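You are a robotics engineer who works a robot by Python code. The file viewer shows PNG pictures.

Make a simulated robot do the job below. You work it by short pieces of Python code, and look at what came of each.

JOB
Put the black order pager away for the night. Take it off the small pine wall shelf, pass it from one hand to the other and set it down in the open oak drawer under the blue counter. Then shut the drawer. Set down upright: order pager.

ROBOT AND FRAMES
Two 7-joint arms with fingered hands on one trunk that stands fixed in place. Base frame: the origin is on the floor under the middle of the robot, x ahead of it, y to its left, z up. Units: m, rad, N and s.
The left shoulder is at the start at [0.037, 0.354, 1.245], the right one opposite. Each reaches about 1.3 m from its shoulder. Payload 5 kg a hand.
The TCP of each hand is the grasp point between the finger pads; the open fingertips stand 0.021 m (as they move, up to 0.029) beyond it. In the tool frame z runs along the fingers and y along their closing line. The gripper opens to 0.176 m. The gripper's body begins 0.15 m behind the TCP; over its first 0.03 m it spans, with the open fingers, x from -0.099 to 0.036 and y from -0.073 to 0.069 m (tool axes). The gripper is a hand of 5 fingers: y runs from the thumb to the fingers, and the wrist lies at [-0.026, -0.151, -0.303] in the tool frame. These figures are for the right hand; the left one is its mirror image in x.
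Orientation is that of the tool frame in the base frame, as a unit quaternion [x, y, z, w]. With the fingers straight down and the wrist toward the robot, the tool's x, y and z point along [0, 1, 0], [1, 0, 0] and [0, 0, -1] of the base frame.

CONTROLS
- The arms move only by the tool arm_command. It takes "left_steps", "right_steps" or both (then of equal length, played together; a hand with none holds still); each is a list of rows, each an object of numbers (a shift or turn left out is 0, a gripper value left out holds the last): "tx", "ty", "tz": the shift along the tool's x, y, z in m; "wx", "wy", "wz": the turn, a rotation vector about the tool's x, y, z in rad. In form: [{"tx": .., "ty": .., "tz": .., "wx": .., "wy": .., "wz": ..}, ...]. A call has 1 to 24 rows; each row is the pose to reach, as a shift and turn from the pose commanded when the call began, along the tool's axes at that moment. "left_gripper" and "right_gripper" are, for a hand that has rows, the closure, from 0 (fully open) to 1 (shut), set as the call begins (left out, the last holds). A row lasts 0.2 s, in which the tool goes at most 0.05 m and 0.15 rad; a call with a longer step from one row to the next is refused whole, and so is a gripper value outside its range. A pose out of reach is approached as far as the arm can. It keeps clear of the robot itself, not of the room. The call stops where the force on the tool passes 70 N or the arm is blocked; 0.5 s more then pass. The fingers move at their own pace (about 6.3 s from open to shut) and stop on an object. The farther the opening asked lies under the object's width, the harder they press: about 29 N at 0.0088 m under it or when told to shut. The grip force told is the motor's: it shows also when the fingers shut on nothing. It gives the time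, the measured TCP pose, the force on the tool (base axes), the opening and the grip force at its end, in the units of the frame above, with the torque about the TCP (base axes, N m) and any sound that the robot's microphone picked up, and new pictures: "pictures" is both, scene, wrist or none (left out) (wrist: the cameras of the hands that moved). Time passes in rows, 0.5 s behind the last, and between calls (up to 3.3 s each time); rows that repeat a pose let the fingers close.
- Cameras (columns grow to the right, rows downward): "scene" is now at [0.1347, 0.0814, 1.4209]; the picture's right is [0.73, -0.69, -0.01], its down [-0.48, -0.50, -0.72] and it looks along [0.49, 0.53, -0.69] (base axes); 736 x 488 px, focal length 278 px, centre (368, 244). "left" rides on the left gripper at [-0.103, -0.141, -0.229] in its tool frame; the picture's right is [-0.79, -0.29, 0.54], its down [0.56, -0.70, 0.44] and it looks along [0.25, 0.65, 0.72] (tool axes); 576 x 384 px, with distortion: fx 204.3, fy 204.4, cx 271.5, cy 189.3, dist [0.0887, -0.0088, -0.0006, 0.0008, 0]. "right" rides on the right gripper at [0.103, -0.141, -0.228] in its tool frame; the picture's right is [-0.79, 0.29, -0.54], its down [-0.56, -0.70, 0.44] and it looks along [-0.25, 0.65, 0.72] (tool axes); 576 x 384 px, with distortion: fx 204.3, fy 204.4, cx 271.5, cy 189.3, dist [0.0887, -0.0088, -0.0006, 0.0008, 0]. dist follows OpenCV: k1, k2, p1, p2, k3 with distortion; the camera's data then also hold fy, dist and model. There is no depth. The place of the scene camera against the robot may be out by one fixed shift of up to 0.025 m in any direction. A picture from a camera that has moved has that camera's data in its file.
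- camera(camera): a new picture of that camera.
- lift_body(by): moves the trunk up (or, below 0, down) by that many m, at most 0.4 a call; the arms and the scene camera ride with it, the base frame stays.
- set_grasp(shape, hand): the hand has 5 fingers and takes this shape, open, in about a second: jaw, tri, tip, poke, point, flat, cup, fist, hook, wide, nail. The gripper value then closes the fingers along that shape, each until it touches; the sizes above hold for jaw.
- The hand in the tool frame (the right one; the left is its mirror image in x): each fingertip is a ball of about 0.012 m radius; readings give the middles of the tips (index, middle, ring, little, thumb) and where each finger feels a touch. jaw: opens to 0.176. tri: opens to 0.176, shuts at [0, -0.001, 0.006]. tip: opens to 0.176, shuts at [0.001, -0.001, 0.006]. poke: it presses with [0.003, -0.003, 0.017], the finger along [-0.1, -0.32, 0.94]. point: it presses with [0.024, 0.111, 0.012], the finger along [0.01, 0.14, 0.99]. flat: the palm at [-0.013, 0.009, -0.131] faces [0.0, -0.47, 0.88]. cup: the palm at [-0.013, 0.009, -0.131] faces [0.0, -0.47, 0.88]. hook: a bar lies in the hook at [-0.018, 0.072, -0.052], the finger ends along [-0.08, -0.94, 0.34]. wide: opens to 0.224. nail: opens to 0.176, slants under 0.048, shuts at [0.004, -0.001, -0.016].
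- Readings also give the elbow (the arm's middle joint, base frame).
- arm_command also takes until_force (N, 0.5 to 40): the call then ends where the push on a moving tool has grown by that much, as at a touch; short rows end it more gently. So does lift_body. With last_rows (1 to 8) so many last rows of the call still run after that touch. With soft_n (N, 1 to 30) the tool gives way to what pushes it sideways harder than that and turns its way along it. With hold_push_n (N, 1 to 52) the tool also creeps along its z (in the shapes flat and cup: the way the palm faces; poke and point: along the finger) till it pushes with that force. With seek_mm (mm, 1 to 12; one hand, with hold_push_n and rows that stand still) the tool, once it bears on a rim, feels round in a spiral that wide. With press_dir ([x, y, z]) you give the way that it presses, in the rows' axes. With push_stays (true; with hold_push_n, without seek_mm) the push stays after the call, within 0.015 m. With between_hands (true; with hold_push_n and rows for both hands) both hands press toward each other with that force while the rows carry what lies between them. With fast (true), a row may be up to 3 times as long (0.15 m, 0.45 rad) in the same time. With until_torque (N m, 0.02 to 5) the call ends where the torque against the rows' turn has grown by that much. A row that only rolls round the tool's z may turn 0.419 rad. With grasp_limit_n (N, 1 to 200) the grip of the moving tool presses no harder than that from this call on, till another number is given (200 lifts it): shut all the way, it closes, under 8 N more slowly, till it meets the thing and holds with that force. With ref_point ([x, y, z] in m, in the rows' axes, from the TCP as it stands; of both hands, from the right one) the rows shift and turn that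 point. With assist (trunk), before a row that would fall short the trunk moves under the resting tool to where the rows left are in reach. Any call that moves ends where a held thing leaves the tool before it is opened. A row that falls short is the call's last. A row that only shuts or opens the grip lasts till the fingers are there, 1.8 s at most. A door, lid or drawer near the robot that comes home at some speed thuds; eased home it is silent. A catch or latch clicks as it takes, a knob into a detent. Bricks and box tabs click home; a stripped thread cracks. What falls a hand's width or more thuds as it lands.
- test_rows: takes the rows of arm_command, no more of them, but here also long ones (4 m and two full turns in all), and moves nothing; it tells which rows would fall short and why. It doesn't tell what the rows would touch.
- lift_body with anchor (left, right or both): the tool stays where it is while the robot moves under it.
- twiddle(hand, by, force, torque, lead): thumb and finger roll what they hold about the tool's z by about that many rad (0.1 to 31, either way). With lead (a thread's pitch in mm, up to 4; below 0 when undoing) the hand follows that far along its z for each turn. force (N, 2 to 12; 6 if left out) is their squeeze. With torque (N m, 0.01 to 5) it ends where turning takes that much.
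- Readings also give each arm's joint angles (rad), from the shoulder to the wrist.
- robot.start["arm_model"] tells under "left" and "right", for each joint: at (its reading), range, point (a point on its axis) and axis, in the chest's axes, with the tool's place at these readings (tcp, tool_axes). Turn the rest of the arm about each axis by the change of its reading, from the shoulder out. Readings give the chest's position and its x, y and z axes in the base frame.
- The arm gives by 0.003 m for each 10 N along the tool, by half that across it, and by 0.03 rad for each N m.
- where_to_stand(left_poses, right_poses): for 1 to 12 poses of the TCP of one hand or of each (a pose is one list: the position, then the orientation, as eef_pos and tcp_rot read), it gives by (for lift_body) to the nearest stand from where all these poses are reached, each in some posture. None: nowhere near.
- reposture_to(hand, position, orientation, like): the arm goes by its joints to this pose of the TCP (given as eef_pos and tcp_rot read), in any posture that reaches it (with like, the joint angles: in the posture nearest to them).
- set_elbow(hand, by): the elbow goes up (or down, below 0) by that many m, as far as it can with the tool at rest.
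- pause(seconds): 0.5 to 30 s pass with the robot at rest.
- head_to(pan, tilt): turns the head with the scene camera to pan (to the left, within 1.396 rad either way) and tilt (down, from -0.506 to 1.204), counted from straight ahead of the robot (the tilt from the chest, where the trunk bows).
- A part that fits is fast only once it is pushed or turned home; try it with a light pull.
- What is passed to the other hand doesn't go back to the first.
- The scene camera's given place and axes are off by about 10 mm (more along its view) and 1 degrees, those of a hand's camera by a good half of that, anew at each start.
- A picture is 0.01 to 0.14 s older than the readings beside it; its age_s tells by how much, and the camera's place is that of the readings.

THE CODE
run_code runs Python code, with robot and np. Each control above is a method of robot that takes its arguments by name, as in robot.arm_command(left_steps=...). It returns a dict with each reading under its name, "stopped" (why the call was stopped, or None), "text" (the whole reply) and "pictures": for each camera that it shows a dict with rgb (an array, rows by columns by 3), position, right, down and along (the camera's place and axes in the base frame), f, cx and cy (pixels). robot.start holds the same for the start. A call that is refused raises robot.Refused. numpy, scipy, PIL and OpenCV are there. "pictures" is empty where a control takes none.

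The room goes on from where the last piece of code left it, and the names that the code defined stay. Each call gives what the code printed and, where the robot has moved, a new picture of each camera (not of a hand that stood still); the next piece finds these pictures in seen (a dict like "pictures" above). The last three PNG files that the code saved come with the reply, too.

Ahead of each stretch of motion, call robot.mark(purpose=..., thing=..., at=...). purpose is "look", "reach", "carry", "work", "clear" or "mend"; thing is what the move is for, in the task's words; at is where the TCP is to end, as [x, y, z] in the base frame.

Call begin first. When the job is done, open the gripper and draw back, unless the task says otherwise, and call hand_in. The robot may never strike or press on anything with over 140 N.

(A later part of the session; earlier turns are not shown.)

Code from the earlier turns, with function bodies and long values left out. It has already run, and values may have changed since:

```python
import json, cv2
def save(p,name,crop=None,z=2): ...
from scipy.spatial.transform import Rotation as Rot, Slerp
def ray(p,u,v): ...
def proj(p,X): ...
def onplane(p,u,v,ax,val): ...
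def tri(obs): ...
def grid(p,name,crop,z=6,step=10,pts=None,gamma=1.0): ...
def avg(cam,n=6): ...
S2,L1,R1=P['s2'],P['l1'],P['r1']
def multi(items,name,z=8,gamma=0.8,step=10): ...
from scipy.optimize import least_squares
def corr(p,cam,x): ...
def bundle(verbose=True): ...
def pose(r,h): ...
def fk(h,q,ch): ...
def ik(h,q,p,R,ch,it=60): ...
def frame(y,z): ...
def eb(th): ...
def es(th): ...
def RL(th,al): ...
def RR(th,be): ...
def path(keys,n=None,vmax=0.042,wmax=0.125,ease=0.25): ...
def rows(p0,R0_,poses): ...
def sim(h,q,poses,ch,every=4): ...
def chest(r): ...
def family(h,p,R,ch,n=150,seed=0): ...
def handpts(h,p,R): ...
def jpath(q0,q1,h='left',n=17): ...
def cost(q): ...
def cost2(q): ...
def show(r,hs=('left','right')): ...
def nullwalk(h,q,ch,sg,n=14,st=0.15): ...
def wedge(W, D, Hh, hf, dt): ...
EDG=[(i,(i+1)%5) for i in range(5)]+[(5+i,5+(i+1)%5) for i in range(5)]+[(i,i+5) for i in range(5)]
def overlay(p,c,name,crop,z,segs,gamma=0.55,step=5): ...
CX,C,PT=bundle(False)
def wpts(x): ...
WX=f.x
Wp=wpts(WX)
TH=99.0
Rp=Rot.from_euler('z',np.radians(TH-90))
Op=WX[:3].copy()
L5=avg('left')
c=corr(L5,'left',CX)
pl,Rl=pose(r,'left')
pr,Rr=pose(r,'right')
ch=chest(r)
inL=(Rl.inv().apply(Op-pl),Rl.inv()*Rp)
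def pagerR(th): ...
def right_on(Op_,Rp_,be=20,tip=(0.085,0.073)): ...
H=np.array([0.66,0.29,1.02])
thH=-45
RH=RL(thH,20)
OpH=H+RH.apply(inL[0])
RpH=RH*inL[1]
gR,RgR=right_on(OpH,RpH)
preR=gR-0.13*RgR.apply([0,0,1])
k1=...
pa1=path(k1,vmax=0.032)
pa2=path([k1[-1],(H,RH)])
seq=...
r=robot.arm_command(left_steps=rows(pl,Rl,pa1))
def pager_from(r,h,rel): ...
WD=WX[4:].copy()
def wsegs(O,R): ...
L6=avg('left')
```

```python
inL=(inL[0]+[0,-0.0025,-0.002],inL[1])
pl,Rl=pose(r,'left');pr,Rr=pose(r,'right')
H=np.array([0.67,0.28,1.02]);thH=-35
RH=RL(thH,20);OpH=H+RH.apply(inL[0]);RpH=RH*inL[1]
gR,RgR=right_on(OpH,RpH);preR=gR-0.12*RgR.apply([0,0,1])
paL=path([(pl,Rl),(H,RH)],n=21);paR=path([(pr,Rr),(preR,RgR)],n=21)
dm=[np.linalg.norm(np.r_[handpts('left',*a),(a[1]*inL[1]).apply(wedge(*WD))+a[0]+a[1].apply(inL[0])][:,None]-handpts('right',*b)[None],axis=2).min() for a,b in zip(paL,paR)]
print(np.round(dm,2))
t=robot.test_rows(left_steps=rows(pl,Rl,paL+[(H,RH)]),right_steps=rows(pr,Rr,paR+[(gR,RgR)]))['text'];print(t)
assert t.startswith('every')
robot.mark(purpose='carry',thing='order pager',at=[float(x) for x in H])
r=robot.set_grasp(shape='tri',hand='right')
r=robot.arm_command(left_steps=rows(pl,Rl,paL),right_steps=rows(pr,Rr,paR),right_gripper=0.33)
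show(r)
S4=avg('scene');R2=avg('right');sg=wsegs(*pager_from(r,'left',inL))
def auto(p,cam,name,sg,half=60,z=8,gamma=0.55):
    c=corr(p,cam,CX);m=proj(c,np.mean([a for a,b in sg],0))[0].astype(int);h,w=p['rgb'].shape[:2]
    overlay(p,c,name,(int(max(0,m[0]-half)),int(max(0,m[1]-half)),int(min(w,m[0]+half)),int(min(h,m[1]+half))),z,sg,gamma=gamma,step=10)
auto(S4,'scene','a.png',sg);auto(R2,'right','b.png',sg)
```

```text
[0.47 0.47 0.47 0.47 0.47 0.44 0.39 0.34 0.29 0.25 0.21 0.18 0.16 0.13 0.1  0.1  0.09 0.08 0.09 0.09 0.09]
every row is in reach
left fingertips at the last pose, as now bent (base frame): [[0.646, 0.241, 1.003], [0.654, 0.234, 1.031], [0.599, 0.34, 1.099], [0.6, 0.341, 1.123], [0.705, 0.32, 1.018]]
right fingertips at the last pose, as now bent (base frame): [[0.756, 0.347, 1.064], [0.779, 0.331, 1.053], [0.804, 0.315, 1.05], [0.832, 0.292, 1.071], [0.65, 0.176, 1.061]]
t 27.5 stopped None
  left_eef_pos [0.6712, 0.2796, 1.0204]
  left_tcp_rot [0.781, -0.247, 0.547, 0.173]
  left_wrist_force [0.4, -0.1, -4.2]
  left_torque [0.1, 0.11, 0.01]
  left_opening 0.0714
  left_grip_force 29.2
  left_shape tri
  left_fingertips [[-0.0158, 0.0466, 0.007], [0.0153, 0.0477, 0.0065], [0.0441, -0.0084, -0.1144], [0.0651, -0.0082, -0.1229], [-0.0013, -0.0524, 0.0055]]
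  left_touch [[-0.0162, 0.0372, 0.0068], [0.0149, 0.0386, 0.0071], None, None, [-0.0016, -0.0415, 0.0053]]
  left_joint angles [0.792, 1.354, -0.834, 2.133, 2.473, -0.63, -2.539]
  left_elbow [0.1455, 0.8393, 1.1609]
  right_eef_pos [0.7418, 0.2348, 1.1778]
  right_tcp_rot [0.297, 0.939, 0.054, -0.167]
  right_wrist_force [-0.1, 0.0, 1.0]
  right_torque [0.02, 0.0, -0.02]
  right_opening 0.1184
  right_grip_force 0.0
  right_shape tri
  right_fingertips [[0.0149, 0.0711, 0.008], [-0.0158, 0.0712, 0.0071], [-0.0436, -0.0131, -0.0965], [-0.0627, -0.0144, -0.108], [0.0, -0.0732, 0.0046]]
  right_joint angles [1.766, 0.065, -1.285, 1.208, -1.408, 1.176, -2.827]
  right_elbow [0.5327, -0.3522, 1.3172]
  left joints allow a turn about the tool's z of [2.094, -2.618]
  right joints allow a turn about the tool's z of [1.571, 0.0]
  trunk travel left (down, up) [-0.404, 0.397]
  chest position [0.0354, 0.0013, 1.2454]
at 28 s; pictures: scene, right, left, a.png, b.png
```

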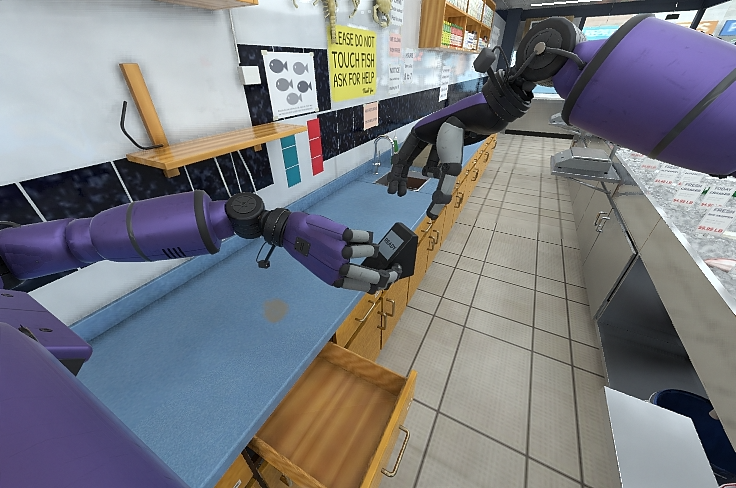

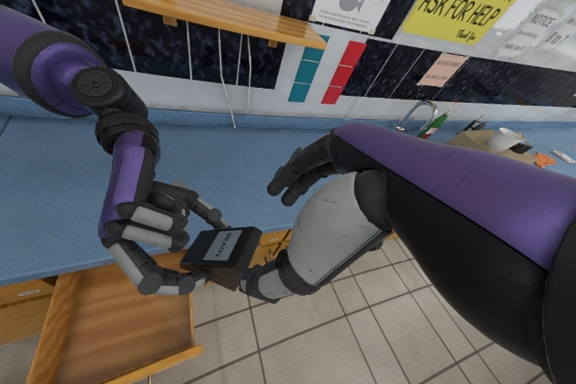

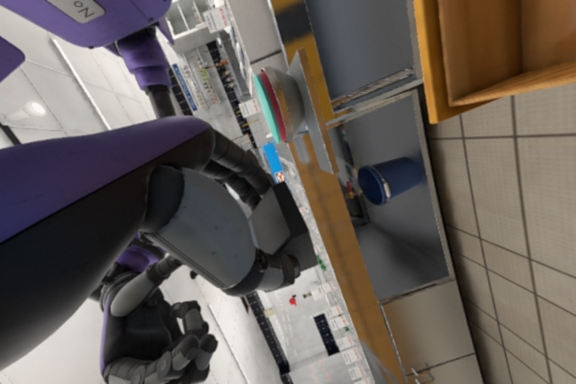

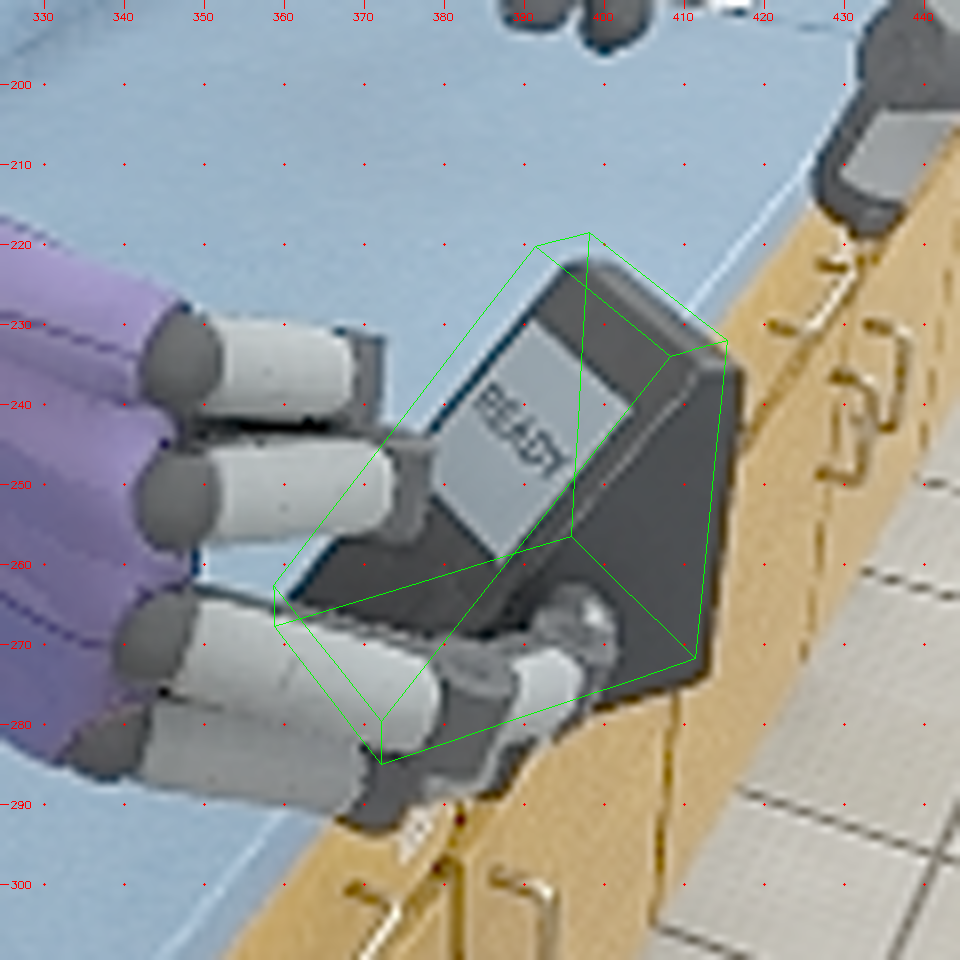

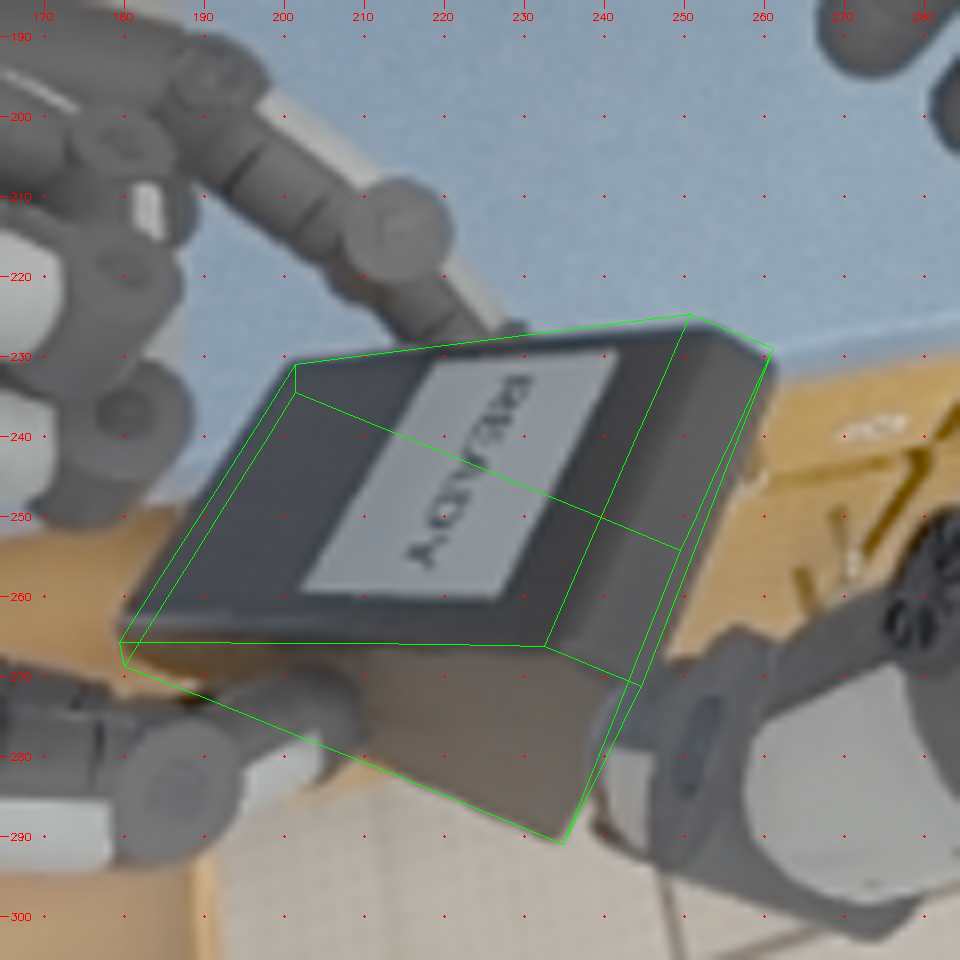

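```python
L7=avg('left')
pr,Rr=pose(r,'right');OpH,RpH=pager_from(r,'left',inL)
gR,RgR=right_on(OpH,RpH,20,(0.086,0.072))
pa=path([(pr,Rr),(gR,RgR)],vmax=0.022)
t=robot.test_rows(right_steps=rows(pr,Rr,pa))['text'];print(len(pa),t)
assert t.startswith('every')
robot.mark(purpose='reach',thing='order pager',at=[float(x) for x in gR])
r=robot.arm_command(right_steps=rows(pr,Rr,pa),right_gripper=0.4)
show(r)
def tips_in_pager(r,O,R):
    for h in ('left','right'):
        p,Rh=pose(r,h);print(h,R.inv().apply(p+Rh.apply(np.array(r[h+'_fingertips']))-O)[[0,1,4]].round(4).tolist())
tips_in_pager(r,*pager_from(r,'left',inL))
sg=wsegs(*pager_from(r,'left',inL));auto(avg('scene'),'scene','a.png',sg);auto(avg('right'),'right','b.png',sg,80,6)
```

```text
8 every row is in reach
right fingertips at the last pose, as now bent (base frame): [[0.739, 0.323, 1.063], [0.763, 0.306, 1.052], [0.765, 0.202, 1.14], [0.782, 0.189, 1.144], [0.668, 0.197, 1.059]]
t 29.6 stopped None
  left_eef_pos [0.6714, 0.2798, 1.0202]
  left_tcp_rot [0.782, -0.247, 0.546, 0.173]
  left_wrist_force [-0.6, 0.9, -3.8]
  left_torque [0.05, 0.05, 0.04]
  left_opening 0.0714
  left_grip_force 29.1
  left_shape tri
  left_fingertips [[-0.0158, 0.0466, 0.007], [0.0153, 0.0477, 0.0065], [0.0441, -0.0084, -0.1144], [0.0651, -0.0082, -0.1229], [-0.0013, -0.0524, 0.0055]]
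  left_touch [[-0.0154, 0.0383, 0.0067], [0.0149, 0.0385, 0.007], None, None, [-0.0008, -0.0416, 0.0052]]
  left_joint angles [0.792, 1.356, -0.834, 2.133, 2.471, -0.63, -2.538]
  left_elbow [0.1455, 0.8393, 1.1609]
  right_eef_pos [0.7112, 0.2573, 1.0644]
  right_tcp_rot [0.298, 0.939, 0.053, -0.165]
  right_wrist_force [-0.7, -0.8, 0.1]
  right_torque [0.0, -0.01, -0.04]
  right_opening 0.1057
  right_grip_force 0.0
  right_shape tri
  right_fingertips [[0.0147, 0.0653, 0.0068], [-0.015, 0.0647, 0.0074], [-0.0429, -0.0131, -0.0966], [-0.0627, -0.0144, -0.108], [-0.0002, -0.066, 0.0054]]
  right_joint angles [1.662, 0.087, -1.382, 1.351, -1.511, 1.038, -2.738]
  right_elbow [0.5361, -0.3603, 1.2623]
  right joints allow a turn about the tool's z of [1.745, 0.0]
  trunk travel left (down, up) [-0.404, 0.397]
  chest position [0.0355, 0.0015, 1.2456]
left [[0.0485, 0.0445, 0.0178], [0.0496, 0.0546, 0.0472], [-0.0505, 0.0477, 0.0321]]
right [[-0.0679, 0.0722, 0.0783], [-0.0673, 0.1, 0.0678], [0.0634, 0.0868, 0.0741]]
at 30 s; pictures: scene, right, a.png, b.png
```

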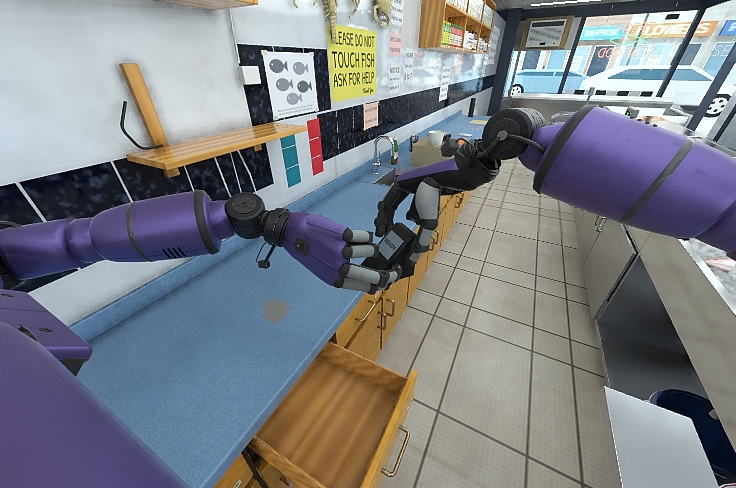

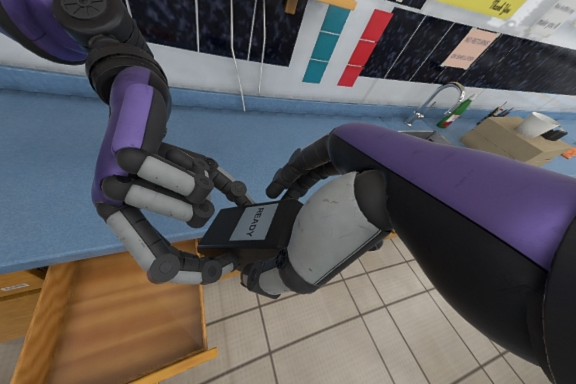

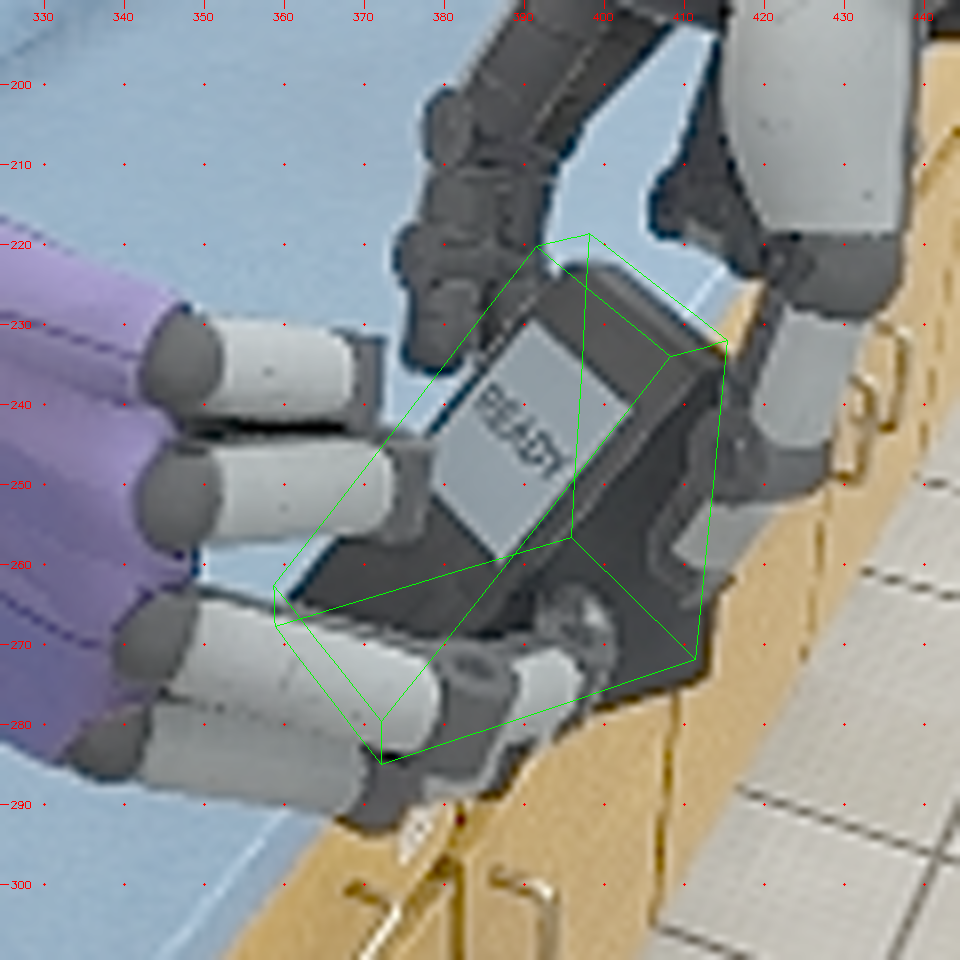

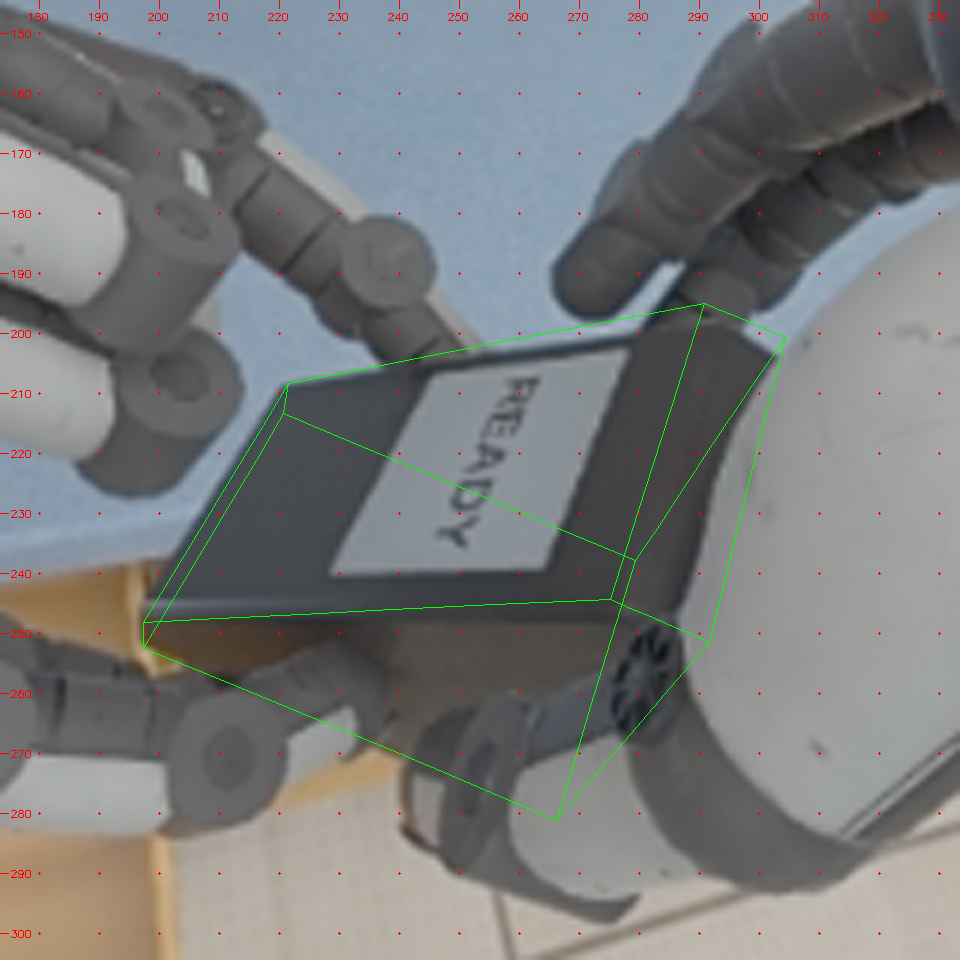

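```python
r=robot.arm_command(right_steps=[{'tz':0.003,'ty':-0.001,'tx':-0.001}]*8,right_gripper=0.66)
show(r);tips_in_pager(r,*pager_from(r,'left',inL))
R3=avg('right');sg=wsegs(*pager_from(r,'left',inL));auto(R3,'right','a.png',sg,80,6)
grid(L7,'b.png',(400,0,576,140),7,10,gamma=0.7)
grid(R2,'c.png',(0,240,220,384),6,10,gamma=0.7)
```

```text
t 31.6 stopped None
  left_eef_pos [0.6714, 0.2798, 1.0204]
  left_tcp_rot [0.781, -0.246, 0.547, 0.173]
  left_wrist_force [0.6, -0.1, -2.8]
  left_mean force [0.3, -0.17, -3.23]
  left_torque [0.05, 0.09, 0.08]
  left_opening 0.0711
  left_grip_force 29.0
  left_shape tri
  left_fingertips [[-0.0158, 0.0466, 0.007], [0.0153, 0.0477, 0.0065], [0.0441, -0.0084, -0.1144], [0.0651, -0.0082, -0.1229], [0.0001, -0.0523, 0.0042]]
  left_touch [[-0.0149, 0.0381, 0.007], [0.0153, 0.0378, 0.0061], None, None, [-0.0001, -0.0416, 0.0052]]
  left_joint angles [0.792, 1.356, -0.834, 2.133, 2.471, -0.627, -2.538]
  left_elbow [0.1427, 0.8377, 1.163]
  right_eef_pos [0.7108, 0.2546, 1.0605]
  right_tcp_rot [0.298, 0.939, 0.053, -0.165]
  right_wrist_force [-0.5, -0.2, 0.2]
  right_mean force [-0.48, 0.06, 0.06]
  right_torque [-0.03, -0.01, -0.05]
  right_opening 0.0724
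  right_grip_force 29.3
  right_shape tri
  right_fingertips [[0.0148, 0.0478, 0.0071], [-0.0156, 0.0477, 0.0064], [-0.044, -0.0111, -0.1135], [-0.0652, -0.01, -0.122], [-0.0003, -0.0521, 0.0049]]
  right_touch [[0.0157, 0.0394, 0.0067], [-0.0156, 0.0379, 0.0065], None, None, [0.0003, -0.0426, 0.005]]
  right_joint angles [1.658, 0.091, -1.386, 1.356, -1.515, 1.035, -2.735]
  right_elbow [0.5395, -0.3659, 1.2601]
  right joints allow a turn about the tool's z of [1.745, 0.0]
  trunk travel left (down, up) [-0.404, 0.397]
  chest position [0.0354, 0.0014, 1.2456]
left [[0.0485, 0.0445, 0.0178], [0.0496, 0.0546, 0.0472], [-0.0504, 0.047, 0.0339]]
right [[-0.0479, 0.0735, 0.0738], [-0.0478, 0.1023, 0.0642], [0.052, 0.0884, 0.0704]]
at 32 s; pictures: scene, right, a.png, b.png, c.png
```

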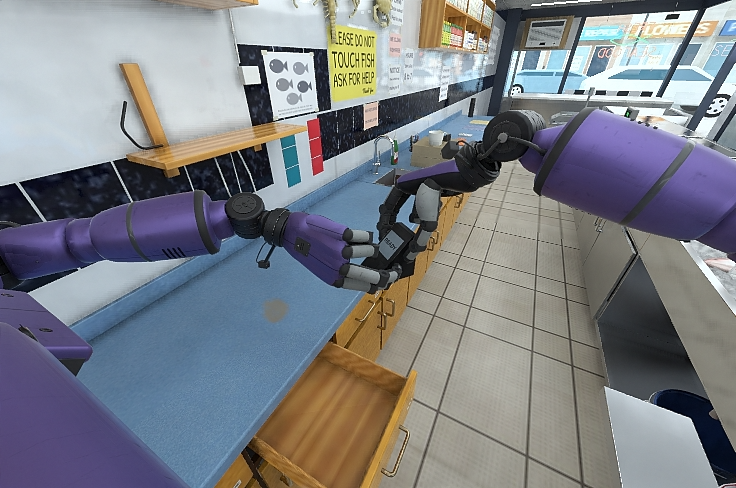

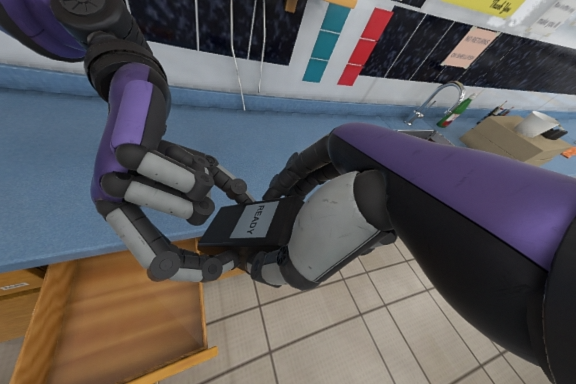

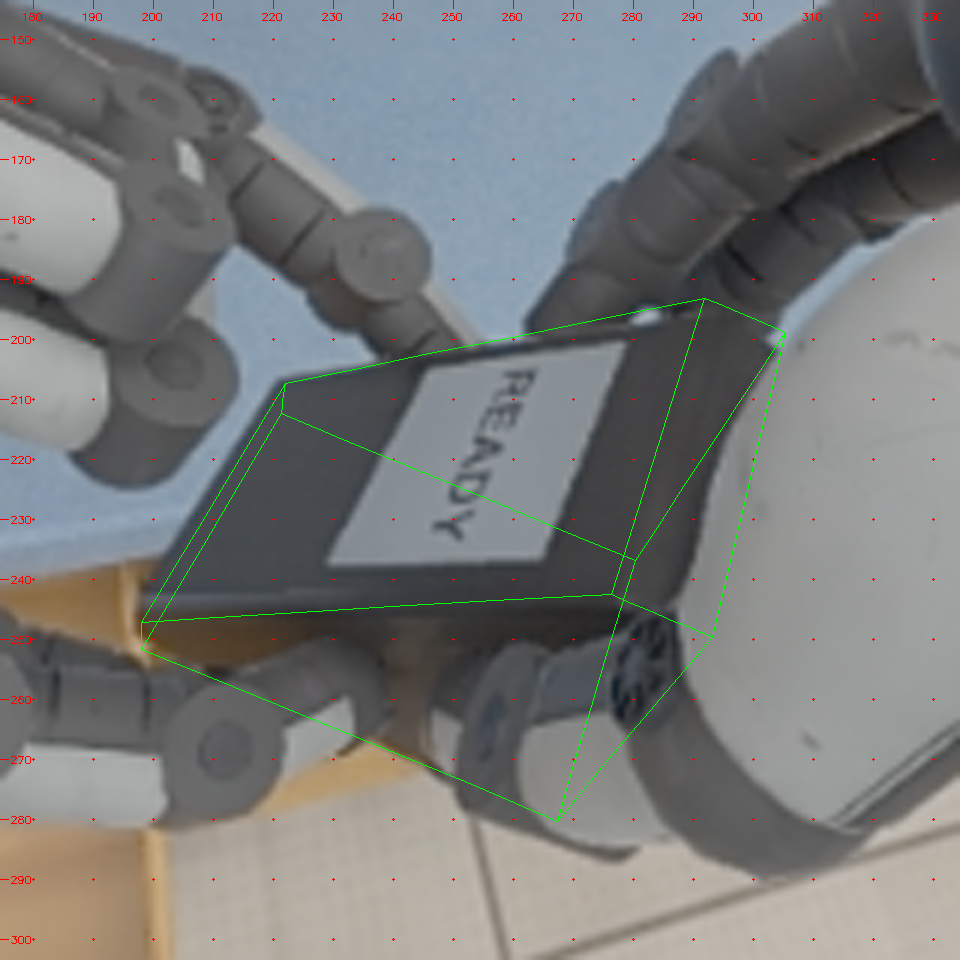

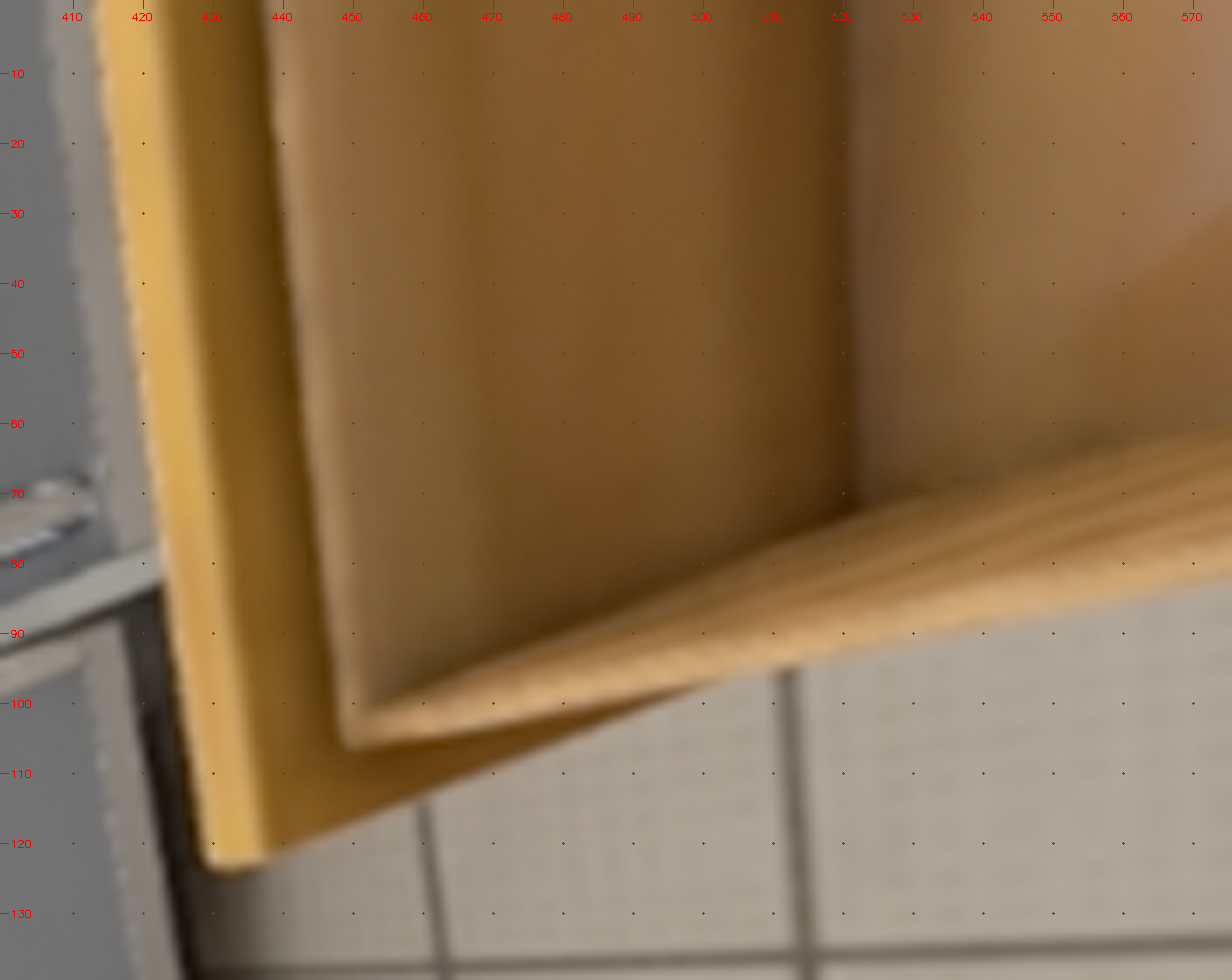

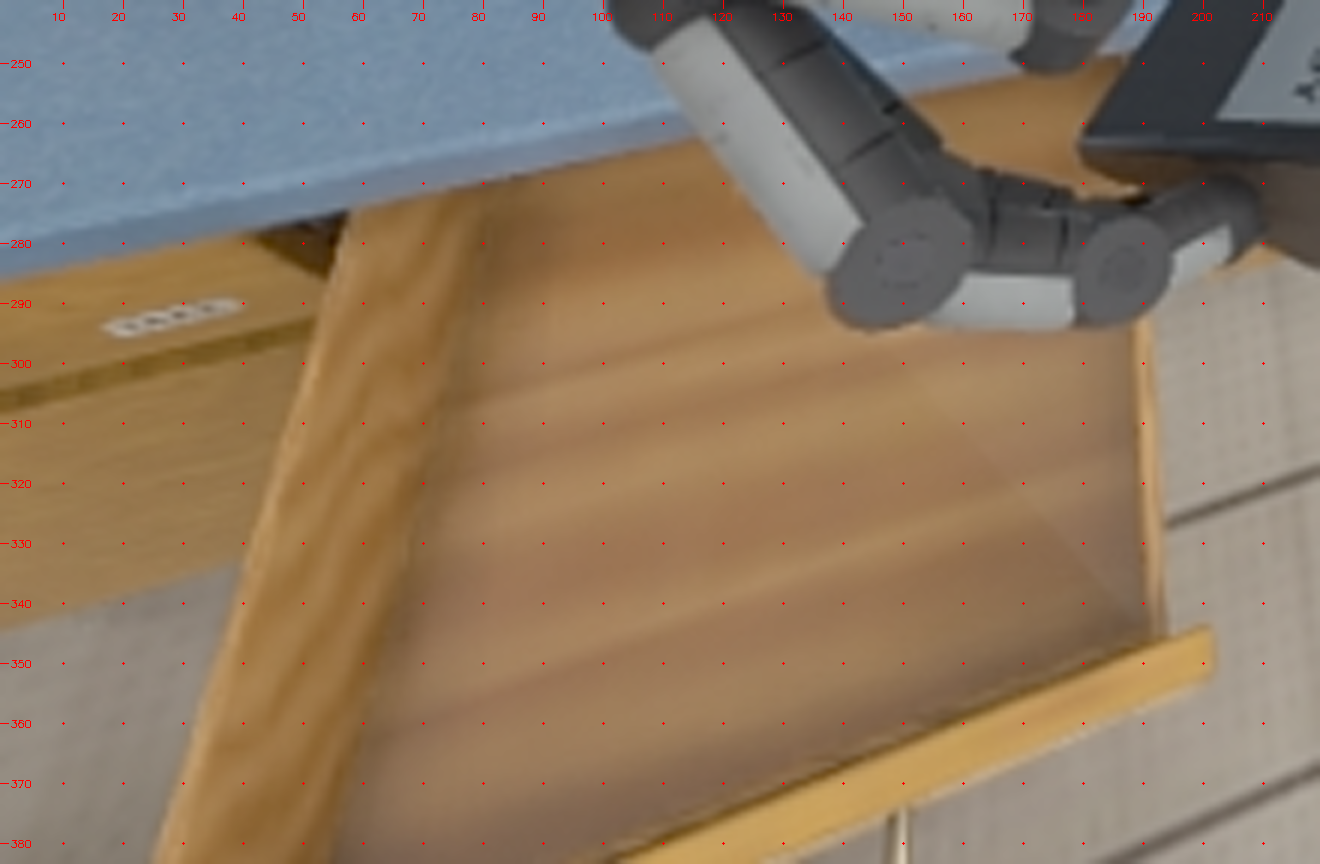

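```python
pl,Rl=pose(r,'left');pr,Rr=pose(r,'right');ch=chest(r)
OpH,RpH=pager_from(r,'left',inL);inR=(Rr.inv().apply(OpH-pr),Rr.inv()*RpH)
cL7=corr(L7,'left',CX);cR2=corr(R2,'right',CX);cR3=corr(R3,'right',CX)
print('floor corner',tri([(cL7,522,73),(C['S3'],398,396),(C['S0'],452.5,338.5),(C['L1'],465,204.5)]))
print('front top outer',tri([(cL7,429,124),(C['S3'],417,371),(cR2,202,352.5)]),'inner',tri([(cL7,438,123),(C['S3'],411.5,368.5),(cR2,201,343.5)]))
print('box corner',tri([(cL7,451,101.5),(C['S3'],404.5,378),(C['L1'],467,192.5)]))
print('near floor edge',onplane(cR2,65,340,0,0.310),'near top',onplane(cR2,39,340,2,0.655), 'far top',onplane(cR2,191,320,2,0.655))
print('counter underside',onplane(C['S3'],290,388.5,1,0.429),'top edge',onplane(C['S3'],290,376,1,0.431))
kL=[(pl,Rl),(pl-0.09*Rl.apply([0,0,1]),Rl),(np.array([0.62,0.50,1.09]),RL(-8,20))]
paL=path(kL,vmax=0.035);print(len(paL));sim('left',r['left_joint angles'],paL,ch,3)
print(robot.test_rows(left_steps=rows(pl,Rl,paL))['text'])
print(proj(cR3,[[0,0.9,1.05],[0,0.9,0.74],[0,1.07,1.1],[-0.1,0.9,0.74]]))
```

```text
floor corner (array([0.612 , 0.1794, 0.57  ]), [array([ 0.6, -2.9]), array([ 0.6, -0.1]), array([ 0.9, -0.5]), array([-0.8,  0.3])])
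front top outer (array([0.6451, 0.1428, 0.6857]), [array([ 0.5, -0.5]), array([-0.4, -0.6]), array([-0.,  1.])]) inner (array([0.6448, 0.1611, 0.6857]), [array([ 0.5, -0.8]), array([-0.8, -0.7]), array([0.3, 1.3])])
box corner (array([0.6181, 0.1696, 0.6674]), [array([1. , 0.1]), array([-0.3, -0.4]), array([ 0.8, -0.1])])
near floor edge [0.31   0.2978 0.5718] near top [0.2936 0.2987 0.655 ] far top [0.6218 0.2295 0.655 ]
counter underside [0.4239 0.429  0.6965] top edge [0.4357 0.431  0.737 ]
11
2 p [0.62 0.31 1.04] q [ 0.68  1.53 -0.76  2.23  2.67 -0.6  -2.7 ] e 0.000 elb [0.1  0.85 1.22] wr [0.48 0.59 1.17]
5 p [0.6  0.37 1.07] q [ 1.07  1.73 -1.16  2.3   2.86 -0.53 -2.82] e 0.000 elb [0.03 0.85 1.28] wr [0.42 0.63 1.19]
8 p [0.61 0.47 1.09] q [ 1.25  1.88 -1.32  2.32  2.86 -0.42 -2.75] e 0.000 elb [-0.05  0.84  1.3 ] wr [0.37 0.67 1.21]
10 p [0.62 0.5  1.09] q [ 1.26  1.9  -1.33  2.31  2.86 -0.4  -2.73] e 0.000 elb [-0.06  0.84  1.3 ] wr [0.37 0.69 1.22]
every row is in reach
left fingertips at the last pose, as now bent (base frame): [[0.615, 0.453, 1.072], [0.625, 0.451, 1.101], [0.528, 0.521, 1.169], [0.529, 0.522, 1.192], [0.632, 0.551, 1.088]]
[[-287.9326  -64.2563]
 [ -89.6899  112.9871]
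 [-242.0496 -129.1934]
 [-163.9621  109.3351]]
at 32 s; pictures: scene
```

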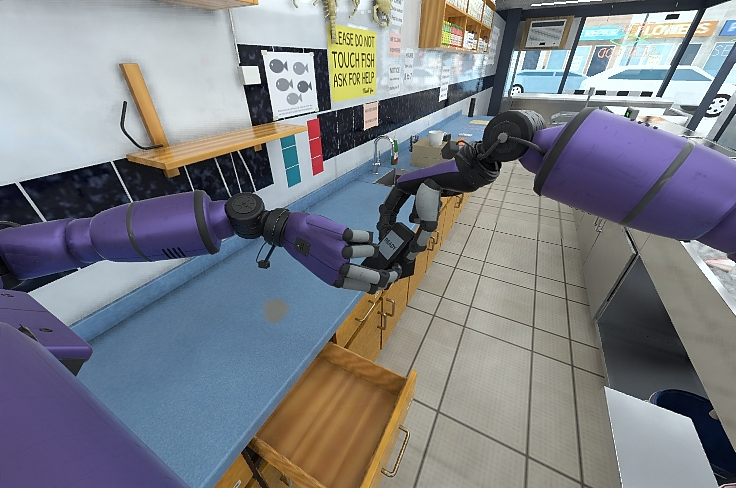

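```python
pE=np.array([0.65,0.50,1.09])
robot.mark(purpose='clear',thing='order pager',at=pE.tolist())
r=robot.arm_command(left_steps=[{}],left_gripper=0.41)
print(r['left_opening'],r.get('left_touch'),r['right_opening'],r.get('right_touch'),r['right_wrist_force'],r['stopped'])
assert r['left_opening']>0.09 and r['right_opening']>0.068
pl,Rl=pose(r,'left')
paL=path([(pl,Rl),(pl-0.09*Rl.apply([0,0,1]),Rl),(pE,RL(-15,20))],vmax=0.035)
r=robot.arm_command(left_steps=rows(pl,Rl,paL),left_gripper=0.2)
show(r)
R4=avg('right');sg=wsegs(*pager_from(r,'right',inR));auto(R4,'right','a.png',sg,80,6);S5=avg('scene');auto(S5,'scene','b.png',sg)
L8=avg('left');auto(L8,'left','c.png',sg,80,6)
```

```text
0.1034 None 0.0721 [[0.0163, 0.0392, 0.007], [-0.0152, 0.0386, 0.0068], None, None, [-0.0001, -0.0423, 0.0045]] [-1.0, -0.2, 0.0] None
t 36.5 stopped None
  left_eef_pos [0.6476, 0.5001, 1.0896]
  left_tcp_rot [0.813, -0.103, 0.568, 0.073]
  left_wrist_force [0.5, -0.3, -0.1]
  left_torque [-0.01, -0.06, 0.04]
  left_opening 0.1408
  left_grip_force 0.1
  left_shape tri
  left_fingertips [[-0.0153, 0.0829, 0.0071], [0.0151, 0.0838, 0.0067], [0.0424, -0.0117, -0.097], [0.0634, -0.0139, -0.1082], [0.0003, -0.0842, 0.0049]]
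  left_joint angles [1.412, 1.801, -1.428, 2.171, 2.787, -0.572, -2.686]
  left_elbow [-0.0365, 0.8462, 1.269]
  right_eef_pos [0.7104, 0.2552, 1.0585]
  right_tcp_rot [0.298, 0.939, 0.053, -0.164]
  right_wrist_force [-0.1, -0.8, 0.7]
  right_torque [-0.01, -0.03, 0.04]
  right_opening 0.0725
  right_grip_force 28.7
  right_shape tri
  right_fingertips [[0.0148, 0.0478, 0.0071], [-0.0156, 0.0477, 0.0064], [-0.0443, -0.0071, -0.1138], [-0.0651, -0.0096, -0.1229], [0.0017, -0.0518, 0.0051]]
  right_touch [[0.0151, 0.0385, 0.0068], [-0.0147, 0.0382, 0.0066], None, None, [-0.0004, -0.0413, 0.0045]]
  right_joint angles [1.656, 0.091, -1.388, 1.36, -1.518, 1.033, -2.733]
  right_elbow [0.5395, -0.3659, 1.2601]
  left joints allow a turn about the tool's z of [2.094, -0.175]
  trunk travel left (down, up) [-0.404, 0.397]
  chest position [0.0356, 0.0015, 1.2458]
at 37 s; pictures: scene, left, a.png, b.png, c.png
```

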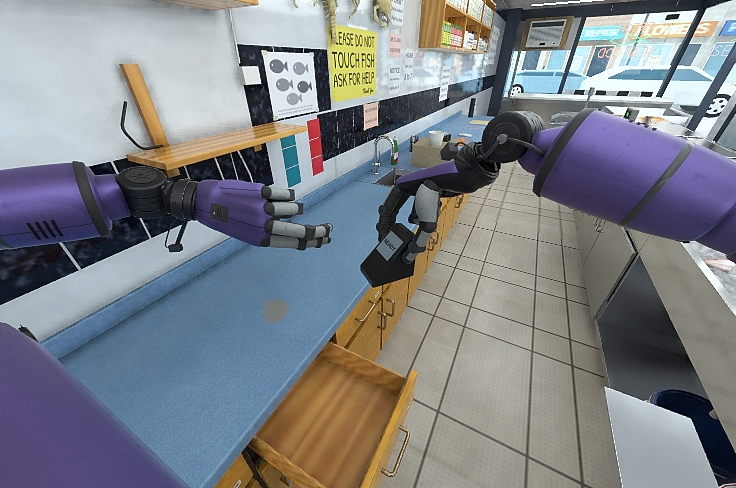

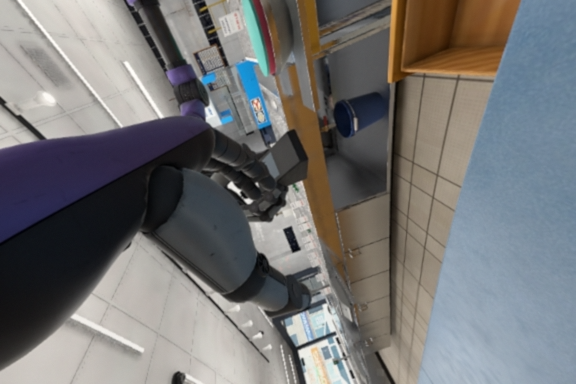

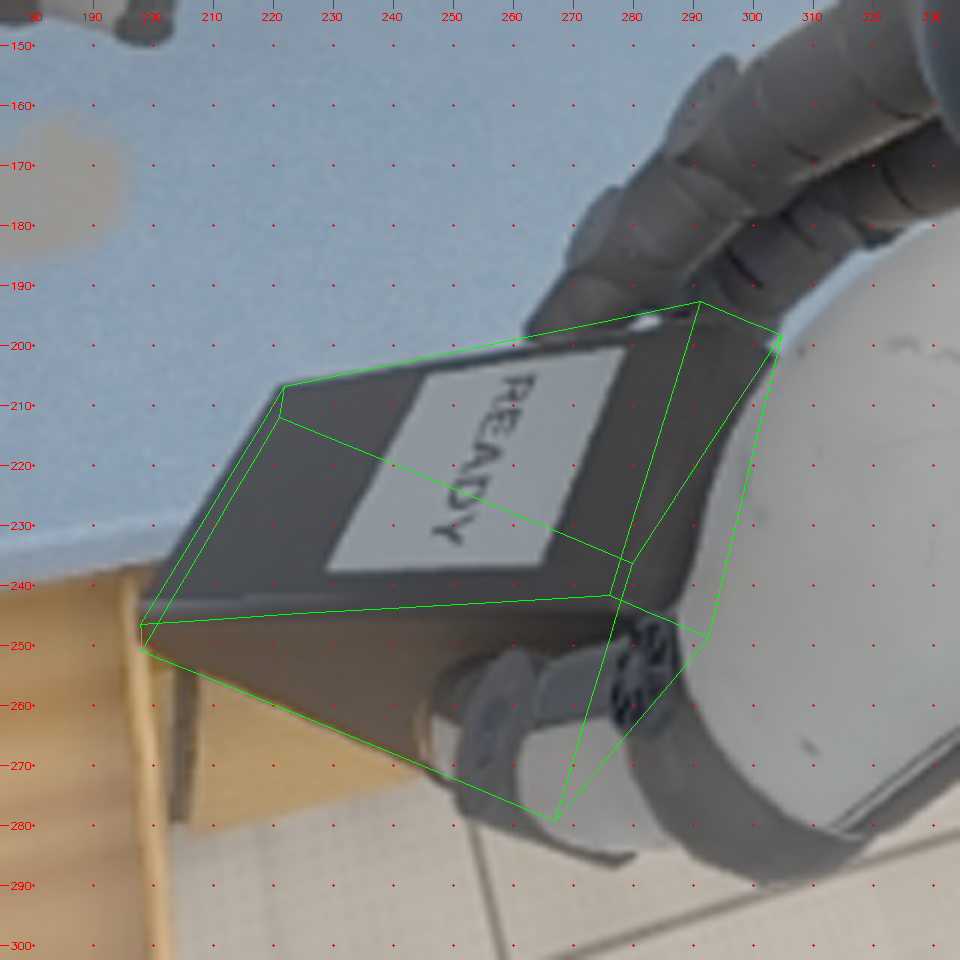

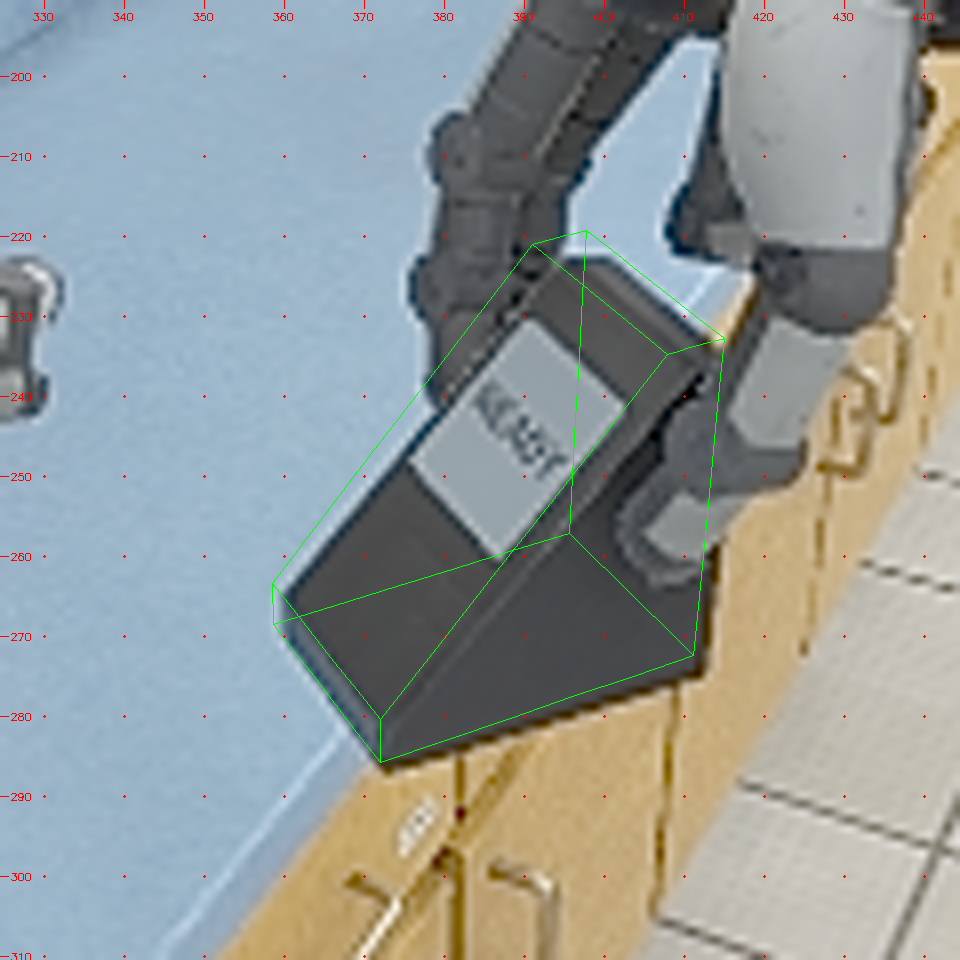

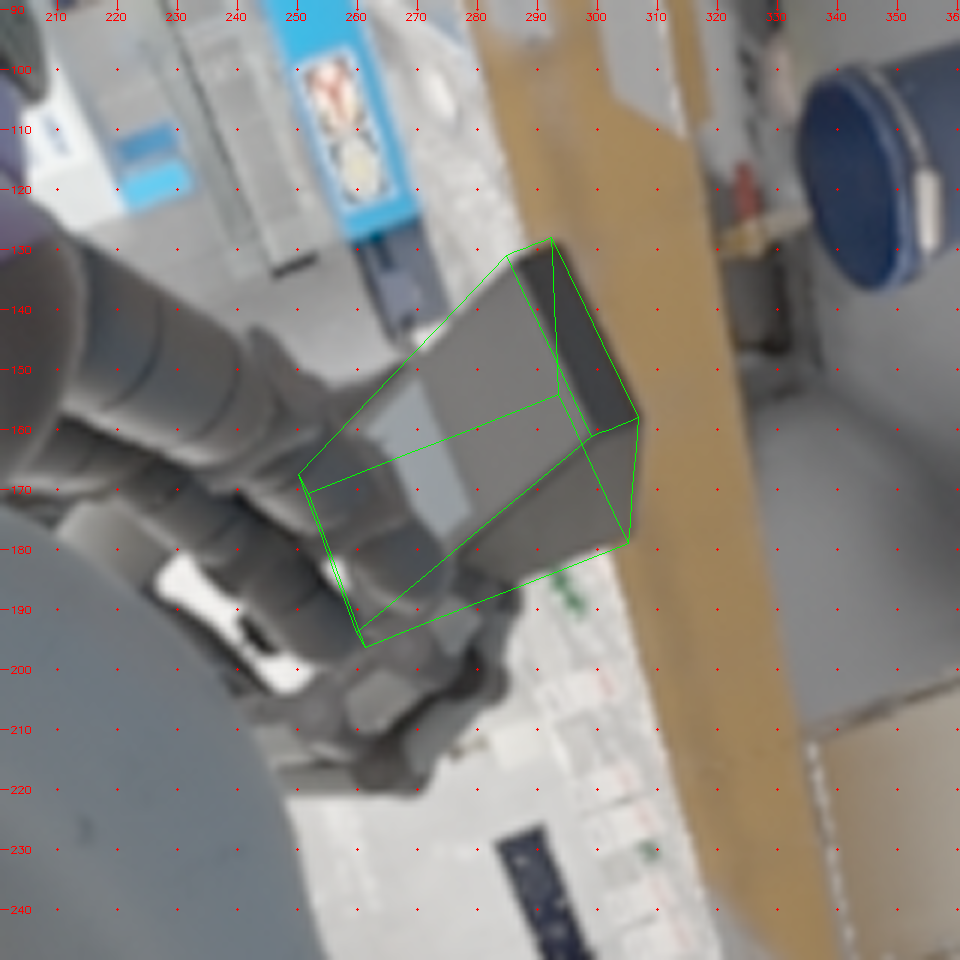

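```python
cL8=corr(L8,'left',CX)
def teal(p):
    a=np.asarray(p['rgb']).astype(np.uint8);hsv=cv2.cvtColor(a,cv2.COLOR_RGB2HSV)
    m=((hsv[...,0]>72)&(hsv[...,0]<92)&(hsv[...,1]>70)&(hsv[...,2]>90)).astype(np.uint8)
    cs,_=cv2.findContours(m,cv2.RETR_EXTERNAL,cv2.CHAIN_APPROX_NONE);return max(cs,key=cv2.contourArea)[:,0]
cs2=teal(S2);cs2=cs2[cs2[:,1]<305];c7=teal(L7);print(cs2.mean(0),c7.mean(0))
def circ(x,n=200): t=np.linspace(0,2*np.pi,n);return np.c_[x[0]+x[3]*np.cos(t),x[1]+x[3]*np.sin(t),x[2]+0*t]
def rs_(x): return np.concatenate([np.linalg.norm(k[::4,None]-proj(c,circ(x,600))[None],axis=2).min(1) for c,k in [(C['S2'],cs2),(cL7,c7)]])
f=least_squares(rs_,[0.45,-0.5,0.9,0.16],loss='soft_l1');BW=f.x;print(BW,np.median(f.fun))
cc=circ(BW,30);overlay(L7,cL7,'a.png',(130,0,400,220),4,list(zip(cc[:-1],cc[1:])),gamma=0.8,step=20)
ch=chest(r);pr,Rr=pose(r,'right')
def place(thD,c=(0.47,0.295),z=0.567):
    RpD=pagerR(thD);OpD=np.array([c[0],c[1],z])-RpD.apply([0,0.058,0]);R=RpD*inR[1].inv();return OpD-R.apply(inR[0]),R
for thD in [-35,-60,-90]:
    dR,RdR=place(thD);print(thD);sim('right',r['right_joint angles'],path([(pr,Rr),(dR+[0,0,0.2],RdR),(dR,RdR)]),ch,6)
```

```text
[608.6769 249.1462] [267.0597 109.    ]
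[ 0.4494 -0.5095  0.889   0.1576] 0.4993929360039249
-35
5 p [0.56 0.27 0.96] q [ 1.6   0.14 -1.53  1.75 -1.8   0.91 -2.32] e 0.000 elb [ 0.55 -0.39  1.22] wr [0.58 0.07 1.24]
11 p [0.5  0.28 0.76] q [ 1.38  0.12 -1.72  1.78 -2.18  0.78 -2.15] e 0.000 elb [ 0.53 -0.38  1.1 ] wr [0.51 0.08 1.04]
16 p [0.5  0.28 0.64] q [ 1.24  0.1  -1.8   1.64 -2.29  0.66 -2.19] e 0.000 elb [ 0.51 -0.37  1.03] wr [0.51 0.08 0.92]
-60
5 p [0.55 0.26 0.96] q [ 1.64  0.16 -1.57  1.87 -2.01  0.97 -1.92] e 0.000 elb [ 0.55 -0.39  1.24] wr [0.53 0.07 1.24]
11 p [0.49 0.27 0.77] q [ 1.39  0.09 -1.79  1.95 -2.57  1.09 -1.43] e 0.000 elb [ 0.54 -0.36  1.11] wr [0.42 0.08 1.04]
16 p [0.49 0.27 0.64] q [ 1.25  0.07 -1.9   1.81 -2.74  0.97 -1.4 ] e 0.000 elb [ 0.51 -0.35  1.04] wr [0.42 0.08 0.92]
-90
5 p [0.54 0.26 0.97] q [ 1.67  0.12 -1.6   1.96 -2.18  1.14 -1.52] e 0.000 elb [ 0.56 -0.38  1.25] wr [0.47 0.08 1.24]
11 p [0.47 0.26 0.77] q [ 1.44 -0.11 -1.87  1.98 -2.59  1.55 -0.81] e 0.000 elb [ 0.53 -0.26  1.13] wr [0.32 0.14 1.04]
16 p [0.47 0.26 0.64] q [ 1.34 -0.14 -2.06  1.83 -2.73  1.41 -0.72] e 0.000 elb [ 0.52 -0.25  1.08] wr [0.32 0.14 0.92]
at 37 s; pictures: a.png
```

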